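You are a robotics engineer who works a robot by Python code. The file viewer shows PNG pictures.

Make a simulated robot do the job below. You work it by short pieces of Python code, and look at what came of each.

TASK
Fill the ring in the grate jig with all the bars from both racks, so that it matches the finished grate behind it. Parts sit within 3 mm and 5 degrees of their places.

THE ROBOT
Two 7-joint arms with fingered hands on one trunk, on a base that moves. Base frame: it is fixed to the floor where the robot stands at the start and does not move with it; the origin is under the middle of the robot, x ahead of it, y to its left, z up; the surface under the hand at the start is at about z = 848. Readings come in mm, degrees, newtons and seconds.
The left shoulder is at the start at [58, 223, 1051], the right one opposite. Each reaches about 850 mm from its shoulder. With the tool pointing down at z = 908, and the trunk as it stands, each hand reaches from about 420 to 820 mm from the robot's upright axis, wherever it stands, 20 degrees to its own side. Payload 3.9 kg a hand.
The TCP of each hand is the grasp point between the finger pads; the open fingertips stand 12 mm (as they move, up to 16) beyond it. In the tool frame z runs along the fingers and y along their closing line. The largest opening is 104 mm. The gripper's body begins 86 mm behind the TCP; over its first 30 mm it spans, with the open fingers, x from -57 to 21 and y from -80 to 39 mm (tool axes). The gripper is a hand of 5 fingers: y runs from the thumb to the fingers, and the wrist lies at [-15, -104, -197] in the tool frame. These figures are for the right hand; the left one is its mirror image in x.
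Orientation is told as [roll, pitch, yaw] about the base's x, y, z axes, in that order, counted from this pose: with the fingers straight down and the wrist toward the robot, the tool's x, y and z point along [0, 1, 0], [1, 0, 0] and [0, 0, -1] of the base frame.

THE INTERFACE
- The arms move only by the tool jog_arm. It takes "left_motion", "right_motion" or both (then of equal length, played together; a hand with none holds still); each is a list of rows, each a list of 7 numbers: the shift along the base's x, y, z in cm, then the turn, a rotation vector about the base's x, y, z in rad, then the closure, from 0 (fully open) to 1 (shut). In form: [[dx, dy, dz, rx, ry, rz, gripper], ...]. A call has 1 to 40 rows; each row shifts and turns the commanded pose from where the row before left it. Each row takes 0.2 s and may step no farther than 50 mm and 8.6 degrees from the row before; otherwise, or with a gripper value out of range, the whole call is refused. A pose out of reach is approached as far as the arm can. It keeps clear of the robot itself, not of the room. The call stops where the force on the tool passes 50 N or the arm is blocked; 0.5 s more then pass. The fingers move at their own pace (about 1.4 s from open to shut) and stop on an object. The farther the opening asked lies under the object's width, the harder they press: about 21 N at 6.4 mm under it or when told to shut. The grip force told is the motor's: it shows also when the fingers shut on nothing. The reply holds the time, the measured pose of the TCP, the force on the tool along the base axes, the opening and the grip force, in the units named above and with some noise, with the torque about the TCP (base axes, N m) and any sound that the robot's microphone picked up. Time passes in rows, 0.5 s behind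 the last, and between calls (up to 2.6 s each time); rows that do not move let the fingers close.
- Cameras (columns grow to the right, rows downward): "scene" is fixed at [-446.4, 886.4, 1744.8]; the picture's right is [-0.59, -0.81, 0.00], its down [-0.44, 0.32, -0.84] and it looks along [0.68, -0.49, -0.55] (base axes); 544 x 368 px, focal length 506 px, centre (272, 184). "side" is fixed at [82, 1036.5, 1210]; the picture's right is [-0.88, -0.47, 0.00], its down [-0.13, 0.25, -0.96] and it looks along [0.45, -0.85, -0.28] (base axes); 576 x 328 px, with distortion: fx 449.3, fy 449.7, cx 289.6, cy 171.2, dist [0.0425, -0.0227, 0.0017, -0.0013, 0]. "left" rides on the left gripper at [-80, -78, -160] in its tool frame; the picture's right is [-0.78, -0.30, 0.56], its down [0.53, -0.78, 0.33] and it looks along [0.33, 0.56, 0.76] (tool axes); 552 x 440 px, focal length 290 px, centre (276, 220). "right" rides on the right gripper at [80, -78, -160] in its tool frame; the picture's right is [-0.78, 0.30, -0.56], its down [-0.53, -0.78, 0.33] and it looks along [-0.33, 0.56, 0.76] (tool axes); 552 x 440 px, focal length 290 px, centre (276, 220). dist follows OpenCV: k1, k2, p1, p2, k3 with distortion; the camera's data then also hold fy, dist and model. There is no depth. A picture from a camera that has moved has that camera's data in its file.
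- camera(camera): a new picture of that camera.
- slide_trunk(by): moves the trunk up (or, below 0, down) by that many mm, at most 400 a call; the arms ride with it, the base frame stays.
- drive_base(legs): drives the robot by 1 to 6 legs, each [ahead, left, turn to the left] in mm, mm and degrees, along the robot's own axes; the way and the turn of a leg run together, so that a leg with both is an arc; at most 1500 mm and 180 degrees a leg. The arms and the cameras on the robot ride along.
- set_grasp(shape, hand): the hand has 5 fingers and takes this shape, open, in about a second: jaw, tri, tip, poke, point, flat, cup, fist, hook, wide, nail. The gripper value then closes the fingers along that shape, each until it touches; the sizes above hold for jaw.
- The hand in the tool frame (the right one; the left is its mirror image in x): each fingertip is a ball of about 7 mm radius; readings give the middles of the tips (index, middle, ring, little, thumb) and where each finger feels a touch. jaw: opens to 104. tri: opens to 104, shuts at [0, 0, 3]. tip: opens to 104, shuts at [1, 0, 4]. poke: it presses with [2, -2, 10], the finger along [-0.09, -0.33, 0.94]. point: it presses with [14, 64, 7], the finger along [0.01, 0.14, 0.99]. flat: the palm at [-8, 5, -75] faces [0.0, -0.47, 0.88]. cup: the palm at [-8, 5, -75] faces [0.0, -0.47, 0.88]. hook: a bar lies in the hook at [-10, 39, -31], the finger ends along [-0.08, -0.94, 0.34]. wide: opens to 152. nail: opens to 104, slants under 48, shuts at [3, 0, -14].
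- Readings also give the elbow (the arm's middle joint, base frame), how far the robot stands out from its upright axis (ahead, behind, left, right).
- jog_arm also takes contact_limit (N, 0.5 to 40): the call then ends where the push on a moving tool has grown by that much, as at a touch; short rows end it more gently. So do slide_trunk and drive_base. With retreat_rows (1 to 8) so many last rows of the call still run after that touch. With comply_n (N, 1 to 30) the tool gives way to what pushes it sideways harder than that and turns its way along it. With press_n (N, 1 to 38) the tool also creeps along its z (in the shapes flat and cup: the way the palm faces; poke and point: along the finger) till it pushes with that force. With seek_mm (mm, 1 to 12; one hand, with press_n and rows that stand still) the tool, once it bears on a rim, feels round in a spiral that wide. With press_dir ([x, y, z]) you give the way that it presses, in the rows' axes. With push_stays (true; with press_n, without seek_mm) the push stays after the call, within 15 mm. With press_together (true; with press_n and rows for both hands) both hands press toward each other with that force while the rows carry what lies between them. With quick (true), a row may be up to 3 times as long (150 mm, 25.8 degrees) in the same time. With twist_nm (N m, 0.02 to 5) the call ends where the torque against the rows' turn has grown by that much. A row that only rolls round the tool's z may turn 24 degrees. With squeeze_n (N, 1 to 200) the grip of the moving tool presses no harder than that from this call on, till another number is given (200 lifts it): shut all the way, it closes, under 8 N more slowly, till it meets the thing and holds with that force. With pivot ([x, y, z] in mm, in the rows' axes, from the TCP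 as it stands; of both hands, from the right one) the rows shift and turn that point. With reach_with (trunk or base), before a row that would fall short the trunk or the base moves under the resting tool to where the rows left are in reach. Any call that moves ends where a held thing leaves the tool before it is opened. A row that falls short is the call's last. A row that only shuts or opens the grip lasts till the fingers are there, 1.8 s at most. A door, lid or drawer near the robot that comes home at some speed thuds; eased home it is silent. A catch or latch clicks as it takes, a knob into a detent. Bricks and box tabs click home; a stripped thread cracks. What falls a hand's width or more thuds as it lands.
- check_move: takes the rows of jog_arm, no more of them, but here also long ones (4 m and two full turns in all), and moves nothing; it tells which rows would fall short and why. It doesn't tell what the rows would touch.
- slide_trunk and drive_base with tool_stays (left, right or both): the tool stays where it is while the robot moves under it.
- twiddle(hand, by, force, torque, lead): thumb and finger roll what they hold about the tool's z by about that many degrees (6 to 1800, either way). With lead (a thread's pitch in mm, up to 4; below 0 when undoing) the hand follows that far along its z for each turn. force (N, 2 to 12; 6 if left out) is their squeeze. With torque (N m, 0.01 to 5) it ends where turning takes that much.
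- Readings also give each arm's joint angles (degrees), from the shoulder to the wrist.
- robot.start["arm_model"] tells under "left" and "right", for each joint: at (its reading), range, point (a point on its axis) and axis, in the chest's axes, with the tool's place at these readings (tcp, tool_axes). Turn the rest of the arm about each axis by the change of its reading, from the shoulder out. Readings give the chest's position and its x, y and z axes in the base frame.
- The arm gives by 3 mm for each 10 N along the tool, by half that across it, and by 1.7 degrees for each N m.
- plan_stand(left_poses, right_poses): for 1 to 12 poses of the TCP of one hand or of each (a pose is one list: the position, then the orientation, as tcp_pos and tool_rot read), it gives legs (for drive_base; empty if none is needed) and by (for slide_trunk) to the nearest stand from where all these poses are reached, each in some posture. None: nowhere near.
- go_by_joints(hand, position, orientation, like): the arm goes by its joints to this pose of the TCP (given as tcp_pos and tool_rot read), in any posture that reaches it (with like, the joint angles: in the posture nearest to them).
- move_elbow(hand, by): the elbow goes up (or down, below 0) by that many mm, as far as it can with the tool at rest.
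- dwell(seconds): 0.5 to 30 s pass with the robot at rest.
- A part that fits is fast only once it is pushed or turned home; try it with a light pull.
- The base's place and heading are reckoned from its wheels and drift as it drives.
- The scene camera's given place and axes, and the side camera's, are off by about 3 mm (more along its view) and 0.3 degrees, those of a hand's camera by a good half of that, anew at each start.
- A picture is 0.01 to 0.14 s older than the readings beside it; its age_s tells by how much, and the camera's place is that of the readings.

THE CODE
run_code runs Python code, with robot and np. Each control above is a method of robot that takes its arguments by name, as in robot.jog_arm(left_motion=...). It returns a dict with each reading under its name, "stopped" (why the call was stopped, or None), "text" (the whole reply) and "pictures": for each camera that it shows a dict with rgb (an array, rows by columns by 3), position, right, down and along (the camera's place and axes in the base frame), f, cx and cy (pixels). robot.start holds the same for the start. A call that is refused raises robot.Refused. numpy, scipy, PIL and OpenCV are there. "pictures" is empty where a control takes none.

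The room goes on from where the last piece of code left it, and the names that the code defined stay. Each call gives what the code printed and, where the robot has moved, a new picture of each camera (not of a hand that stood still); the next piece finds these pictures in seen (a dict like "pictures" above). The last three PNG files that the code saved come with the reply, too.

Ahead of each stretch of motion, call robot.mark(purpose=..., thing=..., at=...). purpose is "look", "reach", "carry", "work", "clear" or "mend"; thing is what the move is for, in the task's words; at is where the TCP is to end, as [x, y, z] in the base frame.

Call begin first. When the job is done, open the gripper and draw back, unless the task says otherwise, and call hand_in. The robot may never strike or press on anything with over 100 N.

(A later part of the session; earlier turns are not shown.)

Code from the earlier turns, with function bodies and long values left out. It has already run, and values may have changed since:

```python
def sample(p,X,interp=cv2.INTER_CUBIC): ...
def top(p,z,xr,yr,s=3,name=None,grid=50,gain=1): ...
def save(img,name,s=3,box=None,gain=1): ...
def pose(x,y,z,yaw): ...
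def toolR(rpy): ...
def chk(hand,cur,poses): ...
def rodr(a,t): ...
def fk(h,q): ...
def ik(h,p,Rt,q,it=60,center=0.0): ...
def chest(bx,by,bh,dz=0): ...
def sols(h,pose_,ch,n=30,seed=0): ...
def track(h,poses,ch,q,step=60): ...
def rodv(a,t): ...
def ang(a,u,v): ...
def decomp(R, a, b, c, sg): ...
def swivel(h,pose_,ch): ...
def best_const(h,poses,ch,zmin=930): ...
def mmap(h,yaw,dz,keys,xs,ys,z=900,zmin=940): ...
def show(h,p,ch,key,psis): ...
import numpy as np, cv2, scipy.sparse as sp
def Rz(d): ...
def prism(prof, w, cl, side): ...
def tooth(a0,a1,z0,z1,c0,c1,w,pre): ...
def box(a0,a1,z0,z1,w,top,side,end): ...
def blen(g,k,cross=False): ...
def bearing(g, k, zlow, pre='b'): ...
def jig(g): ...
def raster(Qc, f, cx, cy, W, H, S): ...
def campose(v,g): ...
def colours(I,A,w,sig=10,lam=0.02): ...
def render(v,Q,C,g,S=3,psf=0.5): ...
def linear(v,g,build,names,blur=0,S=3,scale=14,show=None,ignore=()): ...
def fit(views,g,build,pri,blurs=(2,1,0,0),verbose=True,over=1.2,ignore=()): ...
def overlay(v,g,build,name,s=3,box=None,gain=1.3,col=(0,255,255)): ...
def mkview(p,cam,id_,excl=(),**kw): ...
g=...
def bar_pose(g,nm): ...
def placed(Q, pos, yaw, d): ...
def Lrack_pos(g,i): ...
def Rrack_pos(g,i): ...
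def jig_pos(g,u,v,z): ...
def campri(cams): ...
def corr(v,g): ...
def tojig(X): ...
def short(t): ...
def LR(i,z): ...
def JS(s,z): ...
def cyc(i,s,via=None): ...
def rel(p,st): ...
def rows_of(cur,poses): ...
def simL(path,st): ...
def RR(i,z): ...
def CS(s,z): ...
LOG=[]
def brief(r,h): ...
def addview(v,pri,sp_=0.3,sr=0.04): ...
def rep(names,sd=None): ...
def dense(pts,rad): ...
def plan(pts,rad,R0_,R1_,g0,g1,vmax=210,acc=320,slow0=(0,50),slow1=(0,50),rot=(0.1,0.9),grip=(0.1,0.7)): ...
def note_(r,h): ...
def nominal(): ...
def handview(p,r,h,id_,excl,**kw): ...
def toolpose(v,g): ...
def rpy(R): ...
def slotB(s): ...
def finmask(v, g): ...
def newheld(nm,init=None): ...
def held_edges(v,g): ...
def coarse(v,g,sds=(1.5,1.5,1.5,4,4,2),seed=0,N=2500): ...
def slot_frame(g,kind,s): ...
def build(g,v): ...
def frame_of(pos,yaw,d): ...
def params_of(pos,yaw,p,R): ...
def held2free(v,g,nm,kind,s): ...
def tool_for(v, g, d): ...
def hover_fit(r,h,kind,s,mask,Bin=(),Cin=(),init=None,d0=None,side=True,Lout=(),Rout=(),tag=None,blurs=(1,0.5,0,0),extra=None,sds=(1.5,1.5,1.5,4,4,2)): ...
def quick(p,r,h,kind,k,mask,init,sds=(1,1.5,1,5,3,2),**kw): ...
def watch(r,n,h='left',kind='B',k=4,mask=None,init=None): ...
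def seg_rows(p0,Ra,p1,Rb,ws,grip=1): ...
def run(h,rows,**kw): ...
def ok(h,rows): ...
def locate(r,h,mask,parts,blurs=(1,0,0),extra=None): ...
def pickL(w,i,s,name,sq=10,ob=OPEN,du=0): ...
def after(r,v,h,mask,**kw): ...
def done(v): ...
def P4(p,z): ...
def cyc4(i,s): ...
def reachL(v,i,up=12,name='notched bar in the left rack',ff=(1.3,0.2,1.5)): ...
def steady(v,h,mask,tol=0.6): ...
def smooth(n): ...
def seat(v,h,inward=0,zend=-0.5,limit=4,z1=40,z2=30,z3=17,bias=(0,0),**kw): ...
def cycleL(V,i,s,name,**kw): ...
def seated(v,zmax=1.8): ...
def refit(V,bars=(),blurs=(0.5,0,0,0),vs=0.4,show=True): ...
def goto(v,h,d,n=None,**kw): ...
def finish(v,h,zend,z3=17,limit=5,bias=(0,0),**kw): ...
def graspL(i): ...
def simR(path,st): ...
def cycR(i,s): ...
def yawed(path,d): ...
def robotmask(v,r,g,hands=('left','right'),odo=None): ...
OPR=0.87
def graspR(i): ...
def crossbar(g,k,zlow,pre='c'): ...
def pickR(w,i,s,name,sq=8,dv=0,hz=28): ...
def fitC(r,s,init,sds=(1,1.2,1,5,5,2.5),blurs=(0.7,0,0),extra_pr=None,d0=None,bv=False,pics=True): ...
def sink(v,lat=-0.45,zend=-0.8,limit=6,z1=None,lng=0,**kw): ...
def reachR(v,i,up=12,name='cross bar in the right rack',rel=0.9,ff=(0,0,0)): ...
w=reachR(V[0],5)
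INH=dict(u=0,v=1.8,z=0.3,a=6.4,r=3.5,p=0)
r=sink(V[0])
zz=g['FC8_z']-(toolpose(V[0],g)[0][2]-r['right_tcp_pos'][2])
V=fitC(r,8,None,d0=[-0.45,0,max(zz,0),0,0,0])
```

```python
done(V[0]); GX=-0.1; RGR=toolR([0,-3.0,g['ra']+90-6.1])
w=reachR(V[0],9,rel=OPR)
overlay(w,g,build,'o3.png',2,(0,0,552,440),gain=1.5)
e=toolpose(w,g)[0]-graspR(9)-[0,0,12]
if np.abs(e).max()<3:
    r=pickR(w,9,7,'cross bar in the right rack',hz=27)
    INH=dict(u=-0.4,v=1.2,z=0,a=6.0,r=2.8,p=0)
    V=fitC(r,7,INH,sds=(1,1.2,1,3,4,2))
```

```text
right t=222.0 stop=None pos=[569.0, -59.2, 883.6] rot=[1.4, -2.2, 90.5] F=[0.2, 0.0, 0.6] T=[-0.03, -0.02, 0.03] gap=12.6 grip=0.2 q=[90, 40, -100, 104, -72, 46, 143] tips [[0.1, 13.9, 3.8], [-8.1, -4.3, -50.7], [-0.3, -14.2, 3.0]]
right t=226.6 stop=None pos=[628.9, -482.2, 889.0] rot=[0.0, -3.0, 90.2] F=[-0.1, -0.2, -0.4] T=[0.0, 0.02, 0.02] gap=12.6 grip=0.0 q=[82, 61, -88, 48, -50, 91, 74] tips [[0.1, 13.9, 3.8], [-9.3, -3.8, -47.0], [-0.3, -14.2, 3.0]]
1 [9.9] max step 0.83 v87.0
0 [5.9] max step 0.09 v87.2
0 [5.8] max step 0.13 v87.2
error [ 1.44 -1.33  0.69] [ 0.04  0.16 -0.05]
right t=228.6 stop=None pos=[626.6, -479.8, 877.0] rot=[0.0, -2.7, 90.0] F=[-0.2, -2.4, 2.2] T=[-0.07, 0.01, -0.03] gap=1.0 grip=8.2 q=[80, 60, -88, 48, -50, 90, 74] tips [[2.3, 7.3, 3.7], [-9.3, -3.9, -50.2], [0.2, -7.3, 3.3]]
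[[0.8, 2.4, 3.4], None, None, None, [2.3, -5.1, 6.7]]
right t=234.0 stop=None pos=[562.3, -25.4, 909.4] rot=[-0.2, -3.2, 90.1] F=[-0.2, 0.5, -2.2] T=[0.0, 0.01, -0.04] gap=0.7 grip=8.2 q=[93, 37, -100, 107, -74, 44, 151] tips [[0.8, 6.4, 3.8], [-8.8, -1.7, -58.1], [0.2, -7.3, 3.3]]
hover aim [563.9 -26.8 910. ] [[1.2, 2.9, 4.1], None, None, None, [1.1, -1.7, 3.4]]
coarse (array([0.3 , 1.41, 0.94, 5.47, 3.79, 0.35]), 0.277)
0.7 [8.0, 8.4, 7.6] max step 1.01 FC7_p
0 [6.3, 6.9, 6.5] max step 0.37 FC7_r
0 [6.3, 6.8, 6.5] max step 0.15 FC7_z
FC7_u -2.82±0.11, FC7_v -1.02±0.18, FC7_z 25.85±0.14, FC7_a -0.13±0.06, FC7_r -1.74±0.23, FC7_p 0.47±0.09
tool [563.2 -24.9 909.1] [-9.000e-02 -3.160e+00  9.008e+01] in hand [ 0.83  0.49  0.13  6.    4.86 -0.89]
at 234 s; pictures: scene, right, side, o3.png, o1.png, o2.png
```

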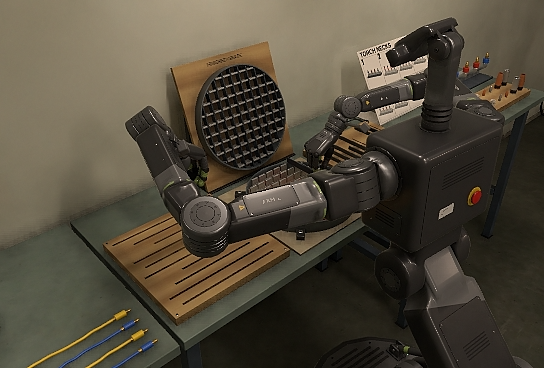

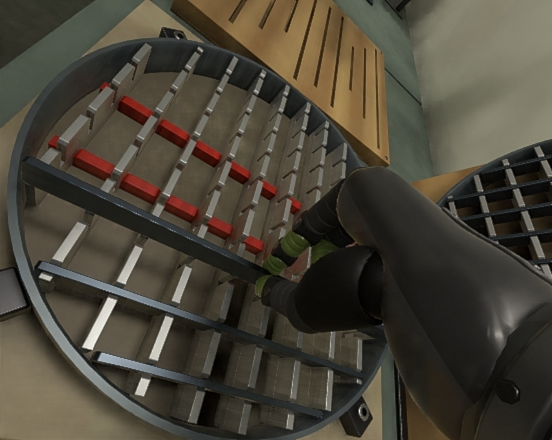

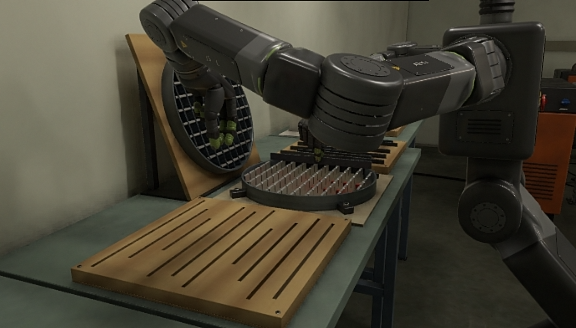

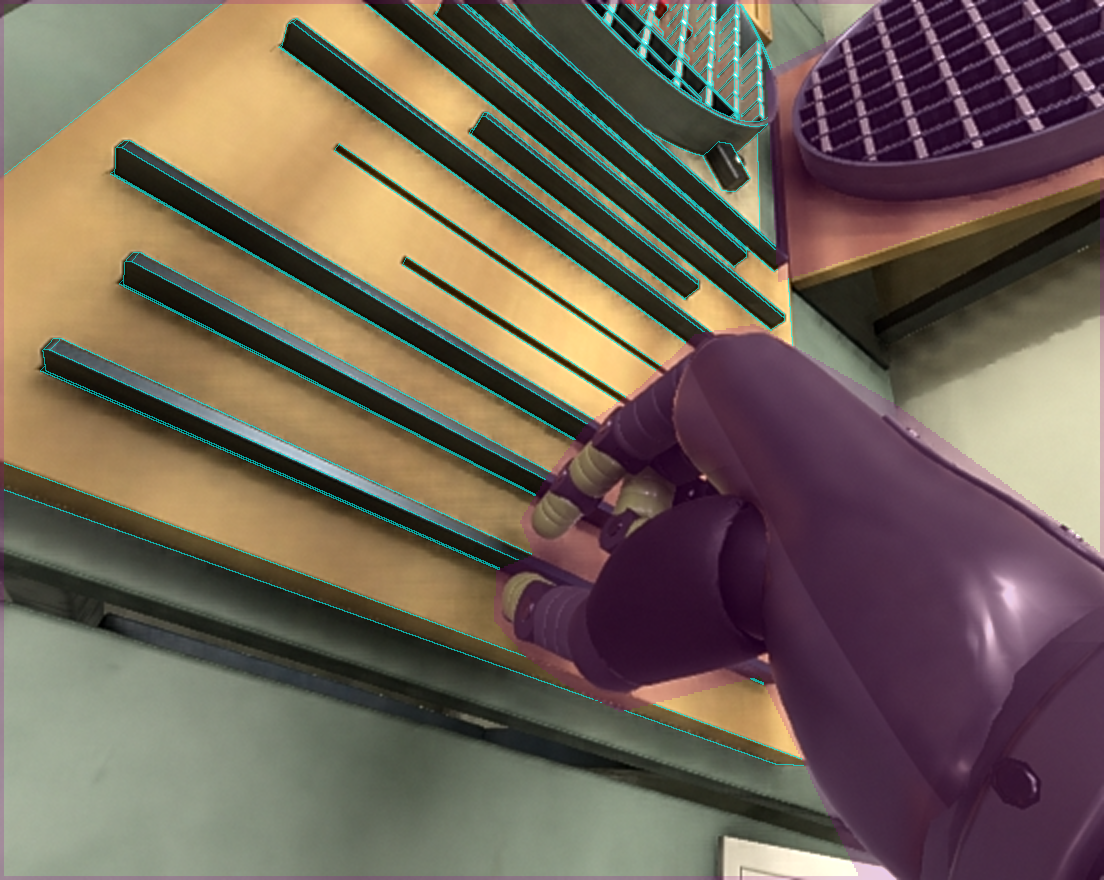

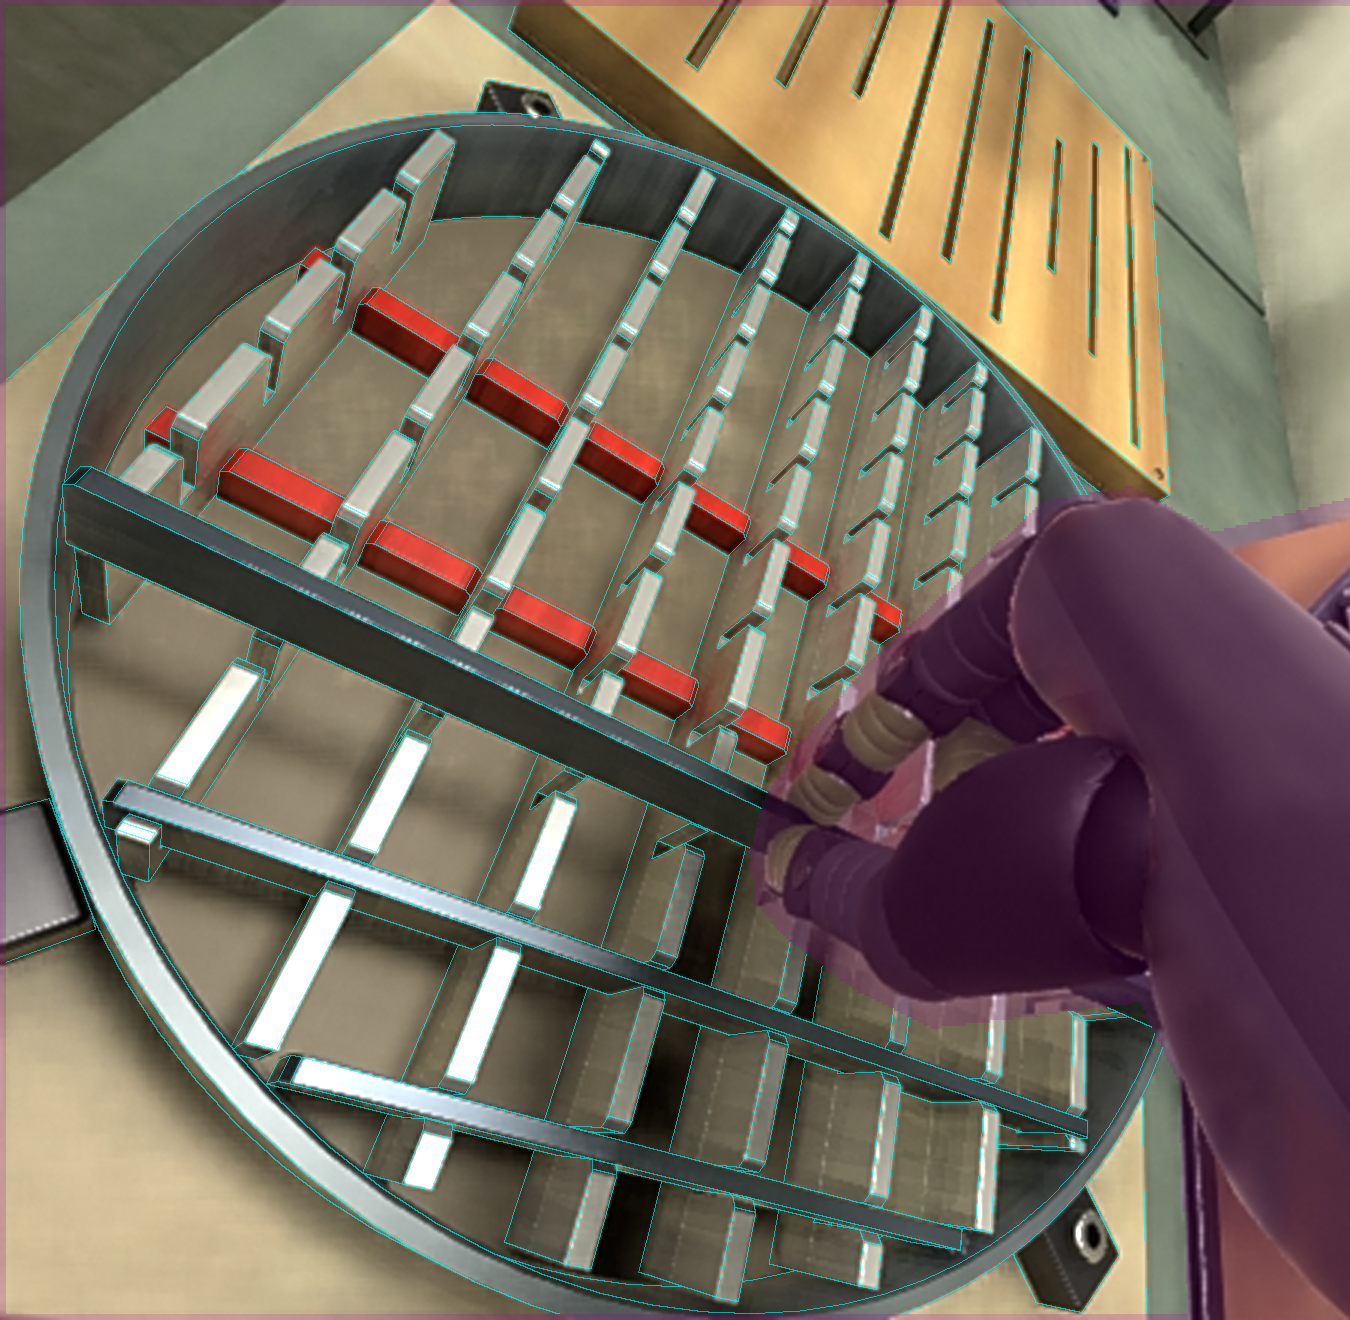

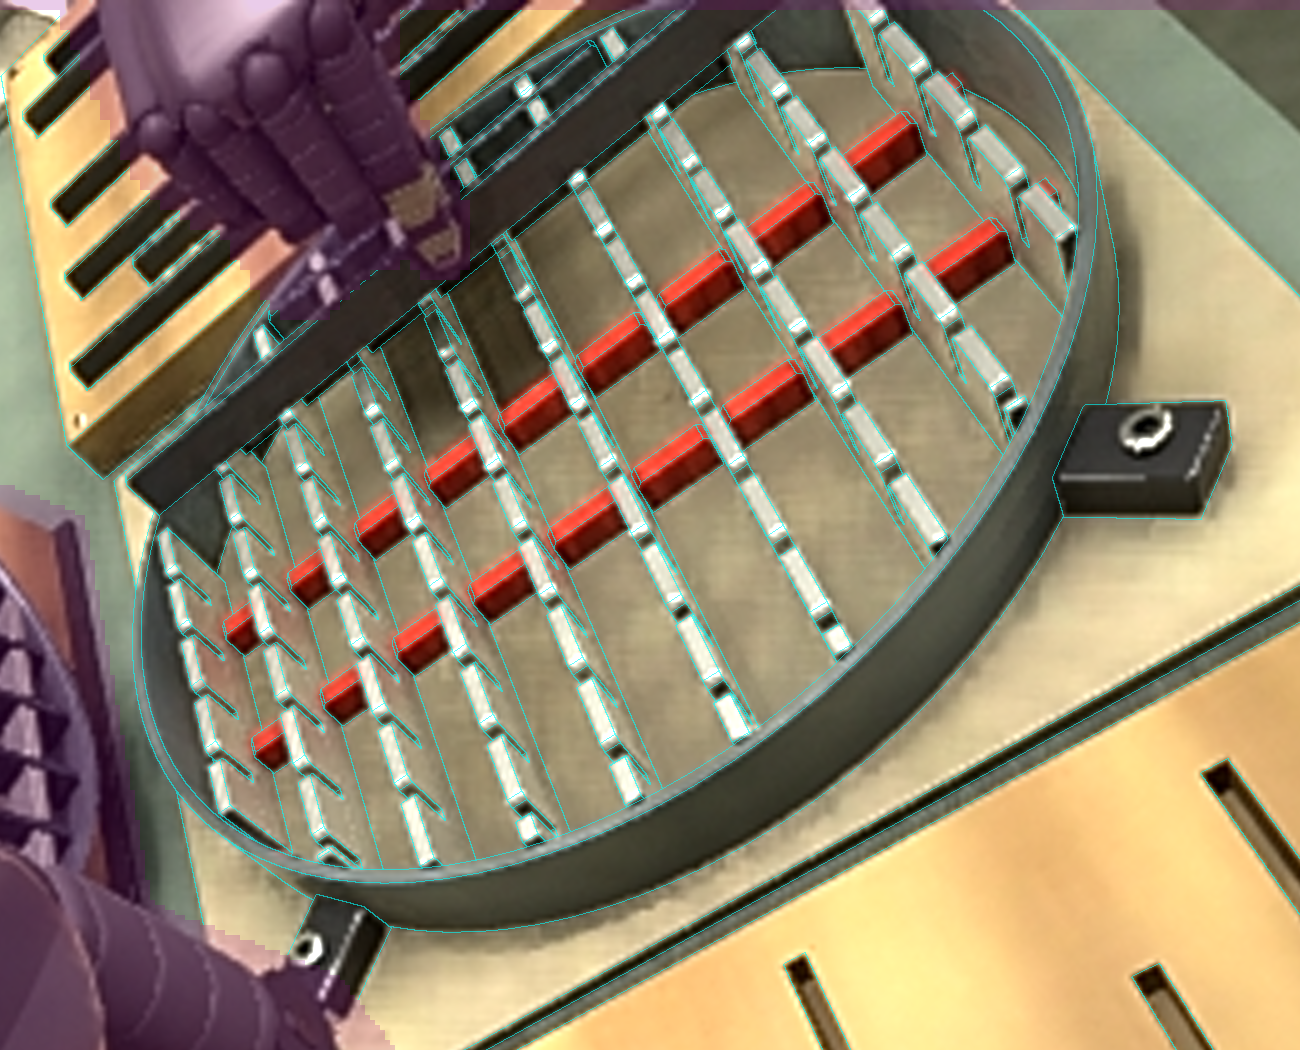

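```python
def aligned(s):
    d=bar_pose(g,'FC%d'%s); return abs(d[0]+0.45)<1.2 and abs(d[1])<1.0 and abs(d[3])<0.6 and abs(d[5])<0.9 and abs(d[4])<3
def placeC(V,s,lng=0.3):
    r=LOG[-1]
    if not aligned(s):
        r=goto(V[0],'right',[-0.45,0,23,0,0,0],n=4); V=fitC(r,s,None,d0=[-0.45,0,23,0,0,0])
        if not aligned(s): print('not aligned'); return r,V
    r=sink(V[0],lng=lng); print(r.get('right_touch'))
    zz=g['FC%d_z'%s]-(toolpose(V[0],g)[0][2]-r['right_tcp_pos'][2]); print('z by reading',round(zz,1))
    V=fitC(r,s,None,d0=[-0.45,0,max(zz,0),0,0,0]); seated(V[0]); return r,V
r,V=placeC(V,7)
```

```text
right t=235.0 stop=None pos=[563.2, -27.3, 905.9] rot=[-0.1, -4.8, 90.2] F=[0.8, 0.1, -1.4] T=[-0.01, 0.02, -0.01] gap=0.8 grip=7.6 q=[92, 38, -99, 107, -74, 42, 148] tips [[0.8, 6.4, 3.8], [-8.8, -1.7, -58.1], [1.0, -7.0, 3.7]]
0.7 [8.4, 8.4, 7.6] max step 3.70 FC7_r
0 [6.4, 7.0, 6.4] max step 0.74 FC7_r
0 [6.3, 6.9, 6.4] max step 0.35 FC7_r
FC7_u -0.60±0.19, FC7_v -1.44±0.32, FC7_z 23.25±0.15, FC7_a -0.42±0.10, FC7_r 4.79±0.51, FC7_p -0.22±0.09
tool [563.8 -27.1 906.8] [-6.000e-02 -4.800e+00  9.004e+01] in hand [ 0.72  1.34 -0.14  5.77 -0.02 -0.33]
not aligned
at 235 s; pictures: scene, side, o1.png, o2.png
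```

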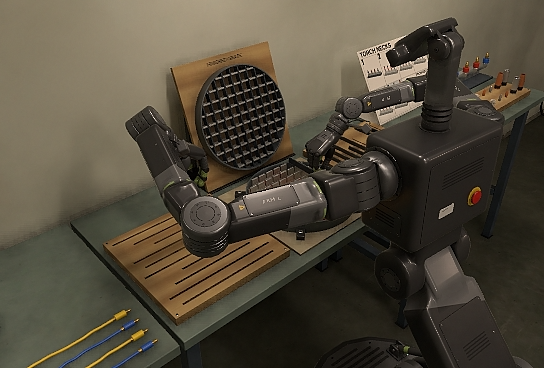

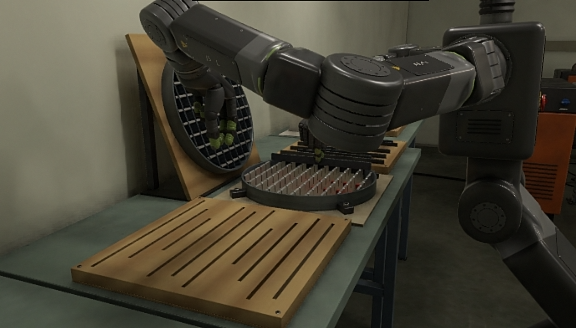

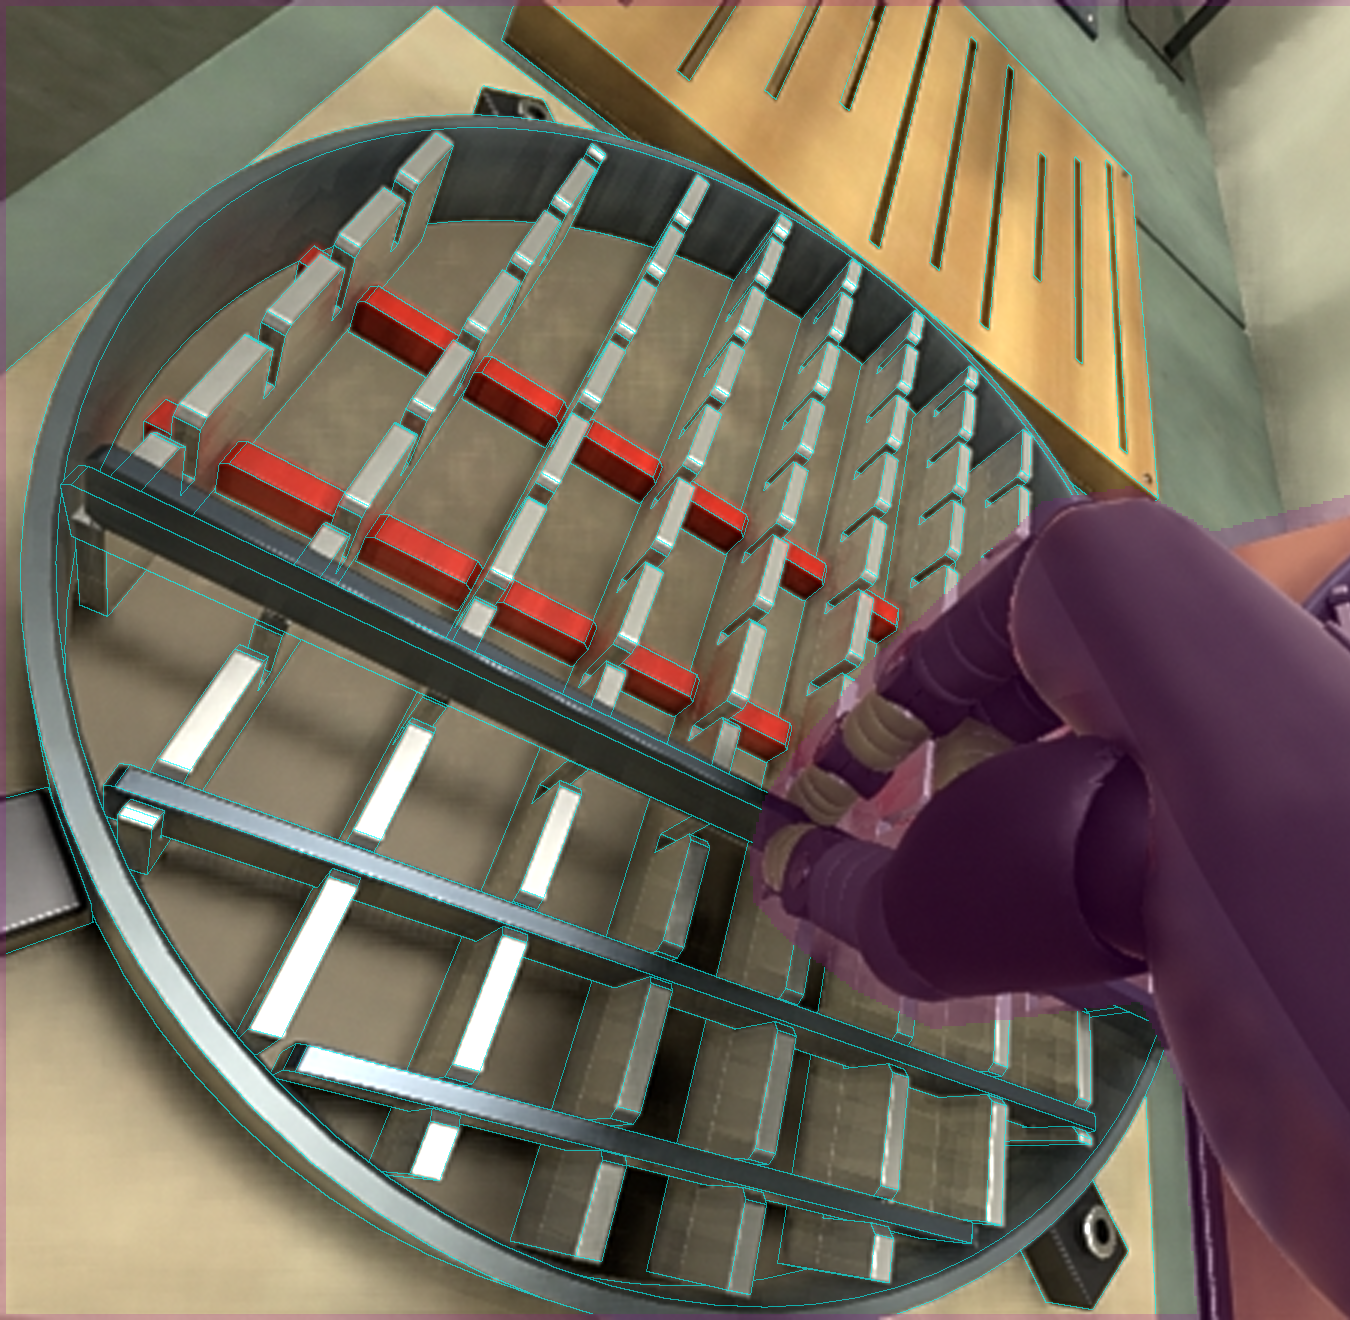

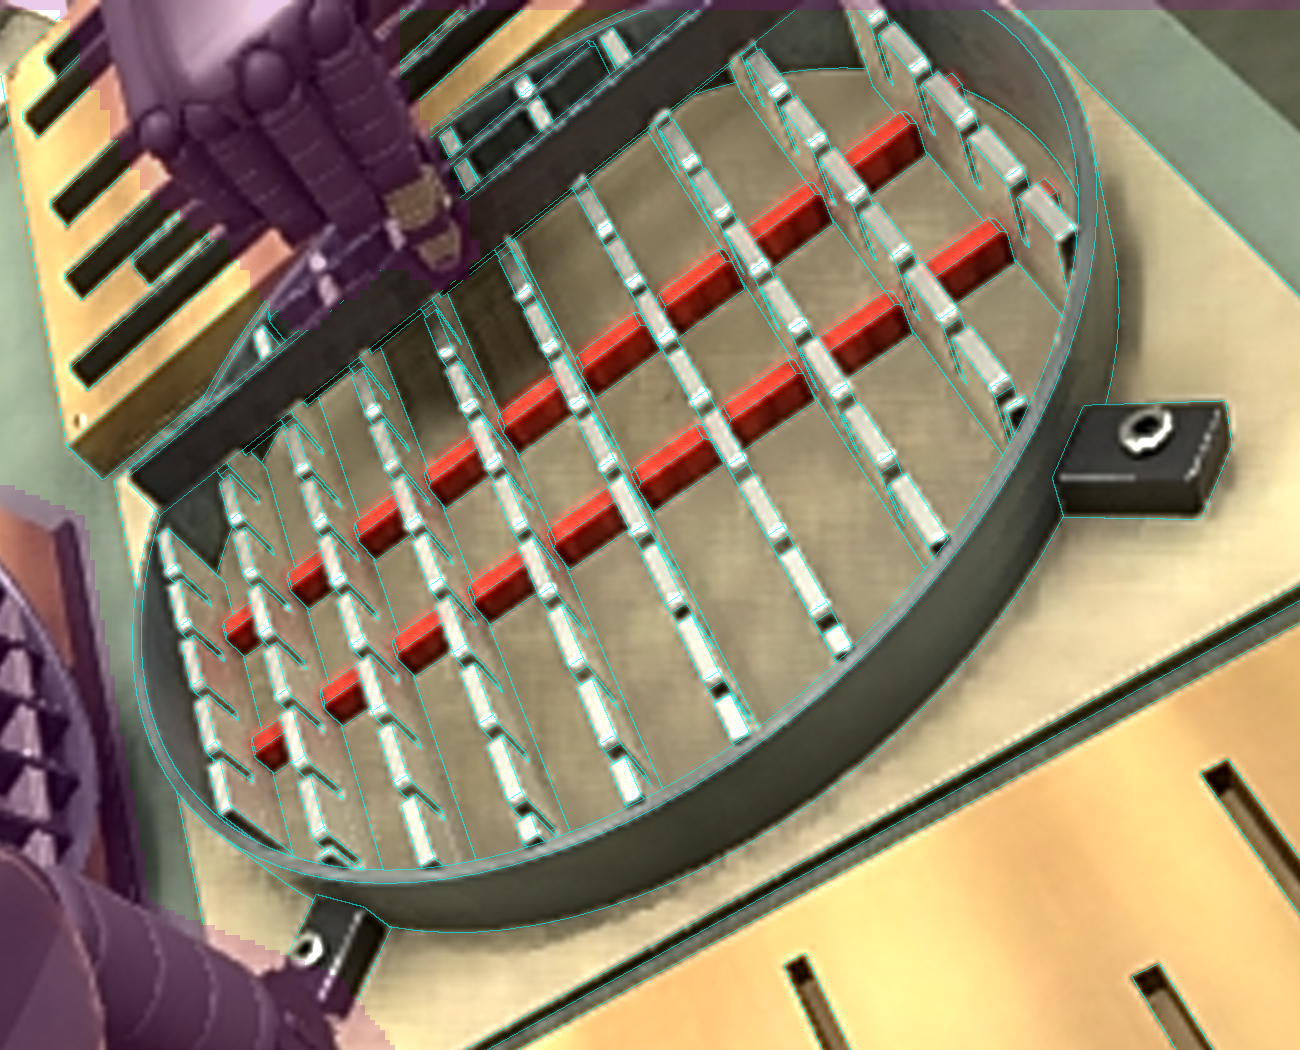

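```python
V=fitC(r,7,dict(u=0.5,v=1,z=0,a=3.5,r=3,p=0),sds=(1,1.2,1,3,4,2))
print(r['right_touch'])
```

```text
coarse (array([ 0.69,  0.3 ,  0.03,  3.93,  3.78, -1.19]), 0.286)
0.7 [7.7, 8.5, 7.6] max step 0.81 FC7_r
0 [6.2, 7.0, 6.4] max step 0.36 FC7_r
0 [6.1, 6.9, 6.4] max step 0.16 FC7_r
FC7_u -0.66±0.11, FC7_v -0.74±0.15, FC7_z 23.34±0.13, FC7_a -2.26±0.06, FC7_r -0.00±0.23, FC7_p 0.60±0.08
tool [563.8 -27.  906.8] [-7.000e-02 -4.810e+00  9.005e+01] in hand [ 0.84  0.64 -0.05  3.87  4.79 -0.99]
[[1.4, 2.9, 4.0], None, None, None, [1.3, -0.9, 3.7]]
at 235 s; pictures: o1.png, o2.png
```

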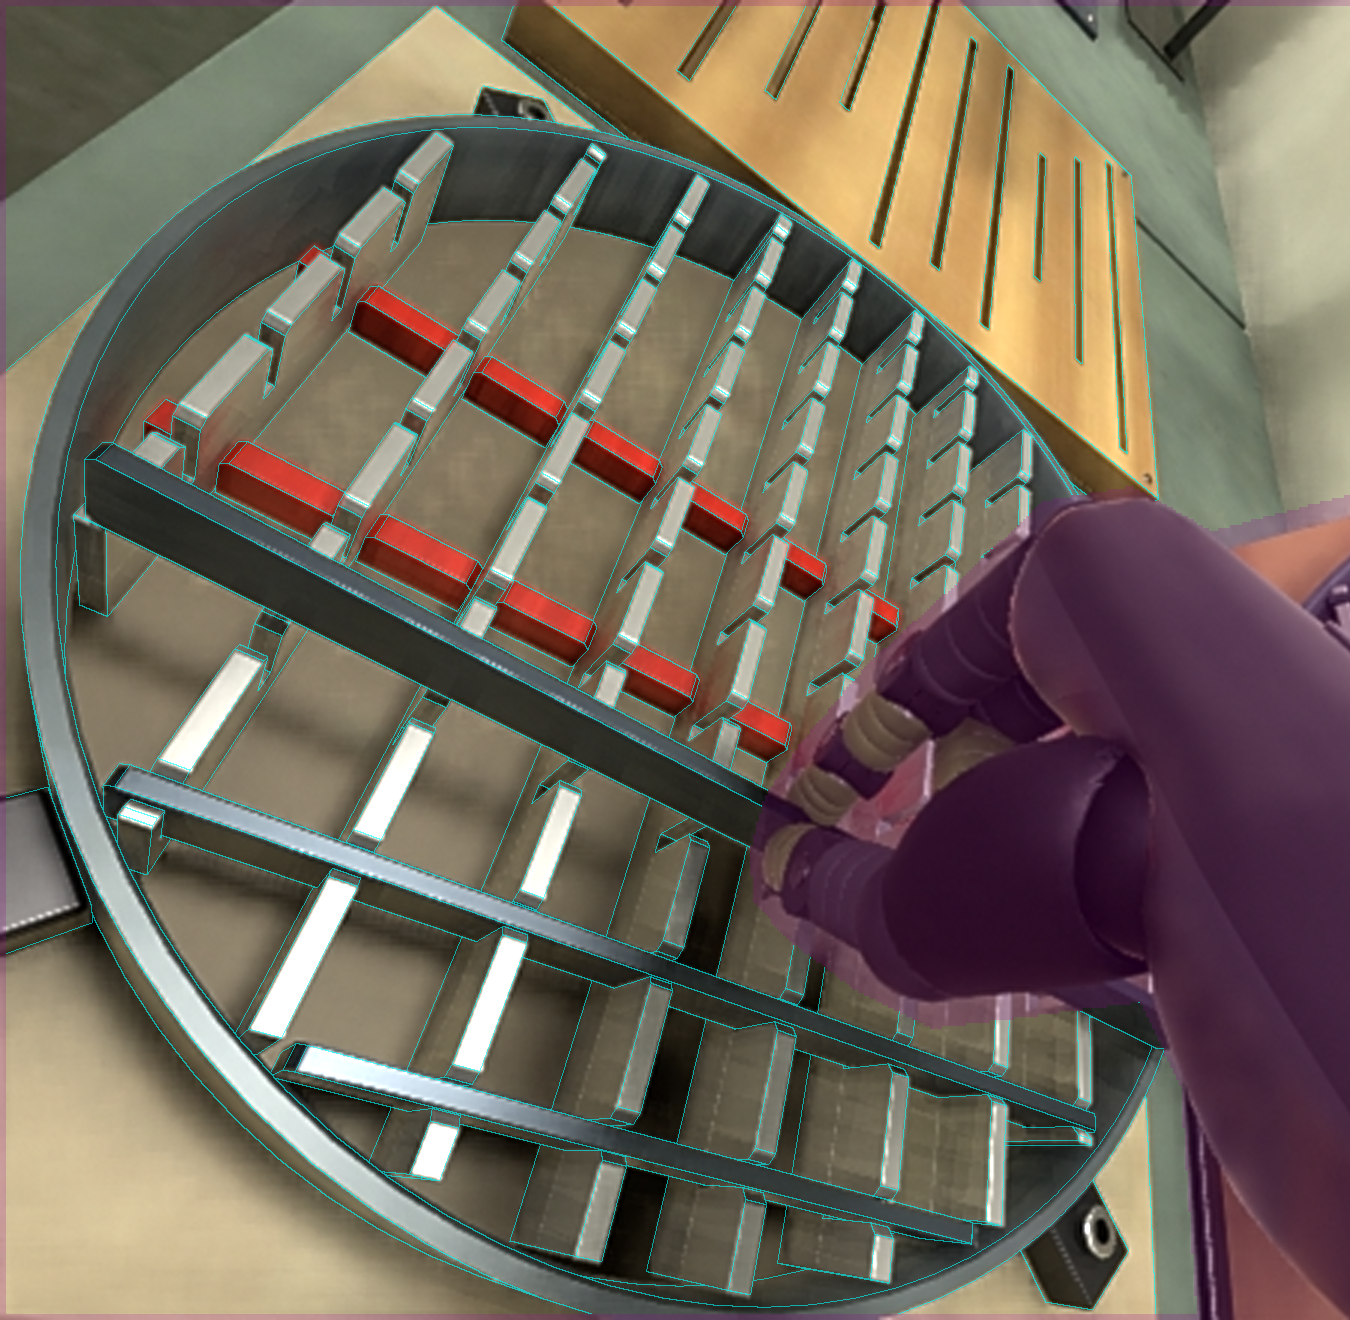

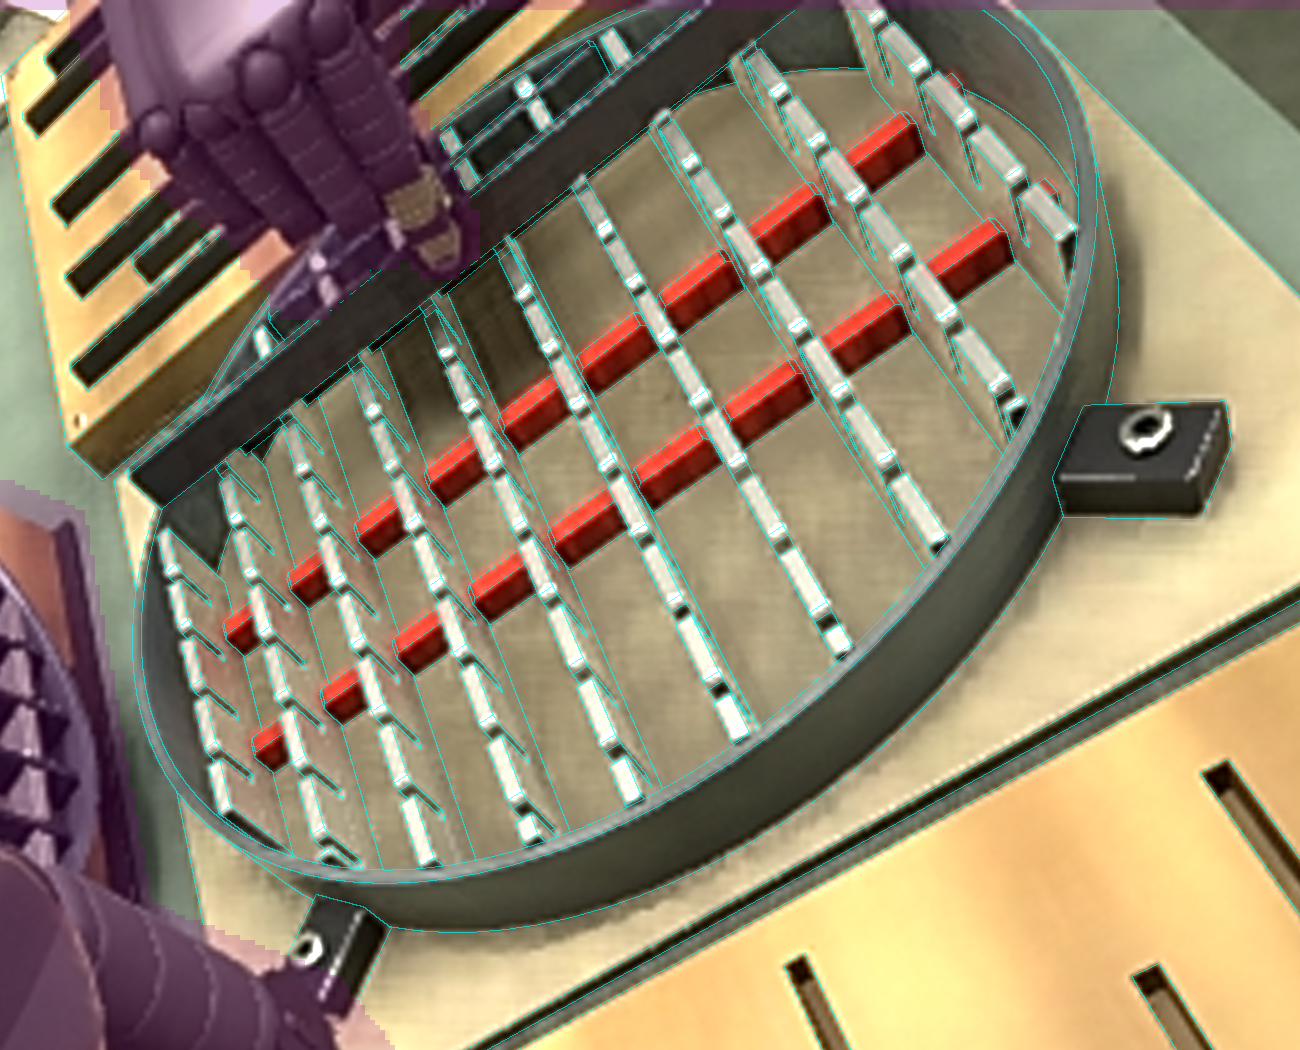

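```python
def inh(V): return dict(zip('uvzarp',V[0]['inhand']))
def placeC(V,s,lng=0.3,force=False):
    r=LOG[-1]
    if force or not aligned(s):
        r=goto(V[0],'right',[-0.45,0,23,0,0,0],n=5); V=fitC(r,s,inh(V),sds=(0.7,0.8,0.7,2,2,1))
        if not aligned(s): print('not aligned'); return r,V
    r=sink(V[0],lng=lng); print(r.get('right_touch'))
    V=fitC(r,s,inh(V),sds=(0.7,0.8,0.7,2,2,1)); seated(V[0]); return r,V
r,V=placeC(V,7)
```

```text
right t=236.1 stop=None pos=[565.3, -29.1, 905.5] rot=[-0.9, -5.0, 92.4] F=[0.9, 0.5, -1.1] T=[0.0, -0.02, 0.0] gap=0.8 grip=8.2 q=[91, 38, -98, 106, -72, 44, 145] tips [[0.8, 6.4, 3.8], [-8.8, -1.7, -58.1], [1.0, -7.0, 3.7]]
coarse (array([ 1.  ,  0.61, -0.59,  3.38,  4.17, -1.36]), 0.291)
0.7 [8.1, 8.4, 7.6] max step 0.30 FC7_r
0 [6.2, 6.9, 6.4] max step 0.50 FC7_r
0 [6.2, 6.8, 6.4] max step 0.20 FC7_r
FC7_u 0.32±0.11, FC7_v 0.79±0.19, FC7_z 23.07±0.13, FC7_a -0.61±0.06, FC7_r 0.22±0.23, FC7_p 0.13±0.08
tool [565.5 -27.9 906.6] [-0.83 -5.06 92.24] in hand [ 0.88  0.62 -0.09  3.36  4.79 -1.25]
not aligned
at 236 s; pictures: scene, side, o1.png, o2.png
```

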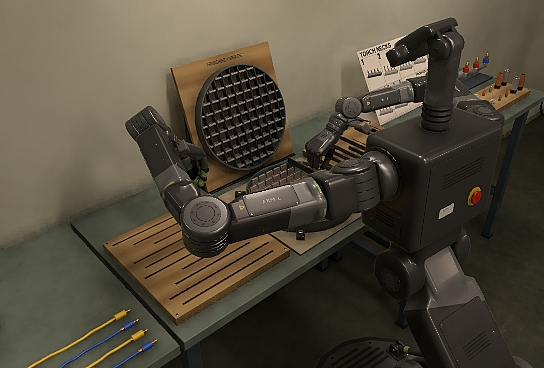

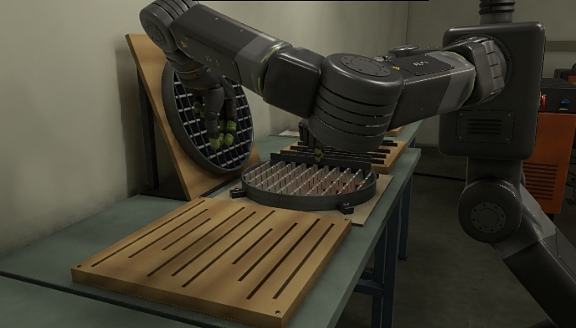

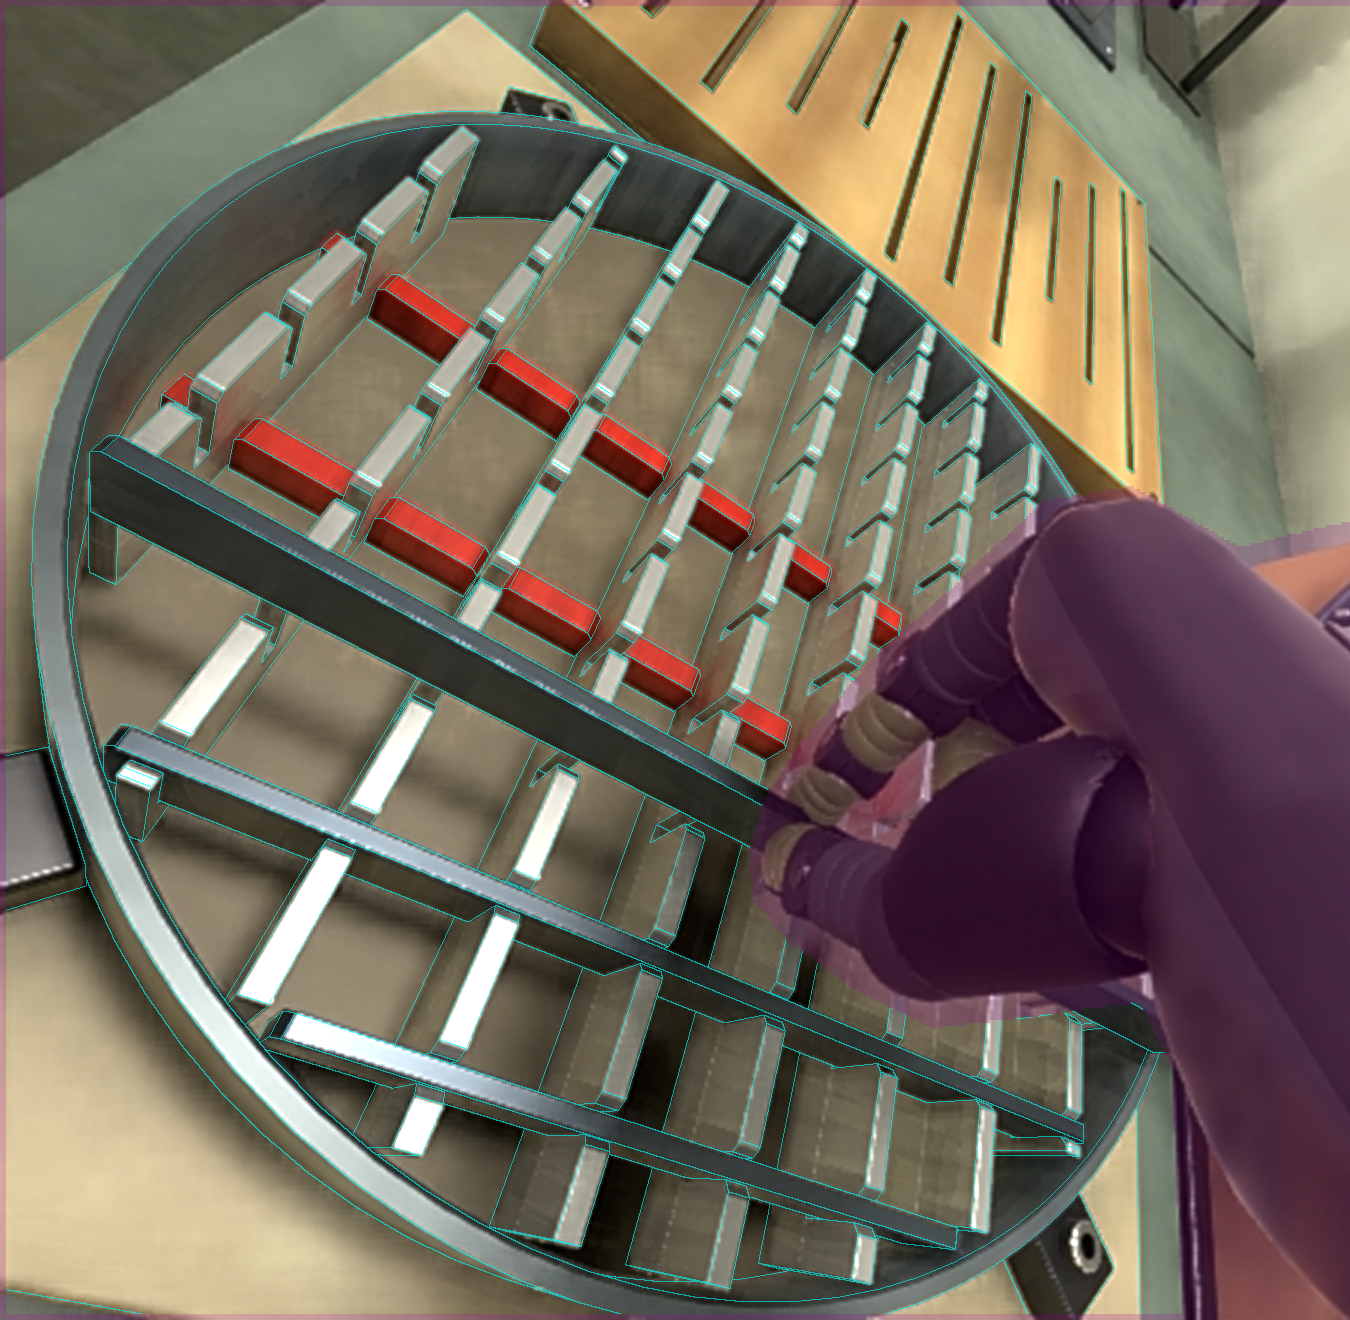

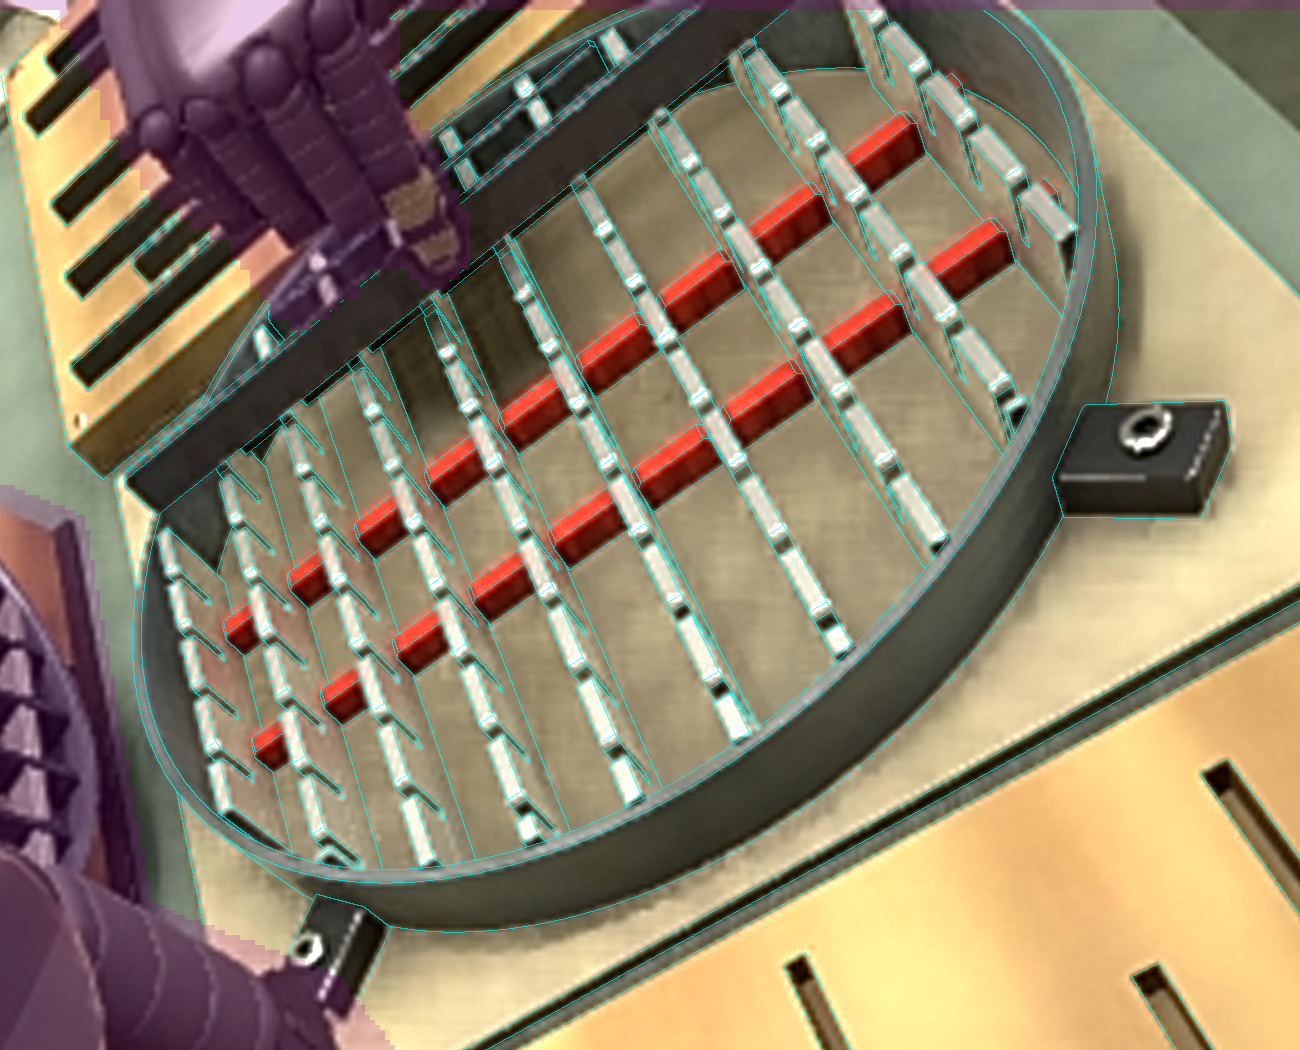

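```python
r=sink(V[0],lng=0.1,lat=-0.5); print(r.get('right_touch'))
V=fitC(r,7,inh(V),sds=(0.7,0.8,0.7,2,2,1)); seated(V[0])
```

```text
right t=238.6 stop=None pos=[563.1, -27.5, 882.3] rot=[-0.8, -4.7, 93.1] F=[0.0, 0.4, 0.9] T=[0.05, -0.04, 0.01] gap=0.0 grip=8.8 q=[88, 38, -99, 105, -74, 42, 143] tips [[0.8, 6.4, 3.8], [-8.8, -1.7, -58.1], [1.0, -7.0, 3.7]]
aim [564.7 -27.1 882.7] [-1.  -4.9 92.9]
[[0.7, 2.2, 4.0], None, None, None, [1.9, -0.7, 4.1]]
coarse (array([ 0.64,  0.73,  0.19,  3.22,  3.92, -0.72]), 0.261)
0.7 [8.0, 8.3, 7.7] max step 0.52 FC7_r
0 [6.1, 6.9, 6.6] max step 0.89 FC7_r
0 [6.1, 6.8, 6.6] max step 0.35 FC7_r
FC7_u -0.30±0.12, FC7_v -0.17±0.16, FC7_z -0.22±0.13, FC7_a 0.09±0.06, FC7_r 0.74±0.26, FC7_p -0.03±0.08
tool [564.3 -27.  883.1] [-0.87 -4.76 93.02] in hand [ 0.56  0.51  0.12  3.3   3.97 -1.12]
SEATED [-0.3  -0.17 -0.22  0.09  0.74 -0.03]
at 239 s; pictures: scene, right, side, o1.png, o2.png
```

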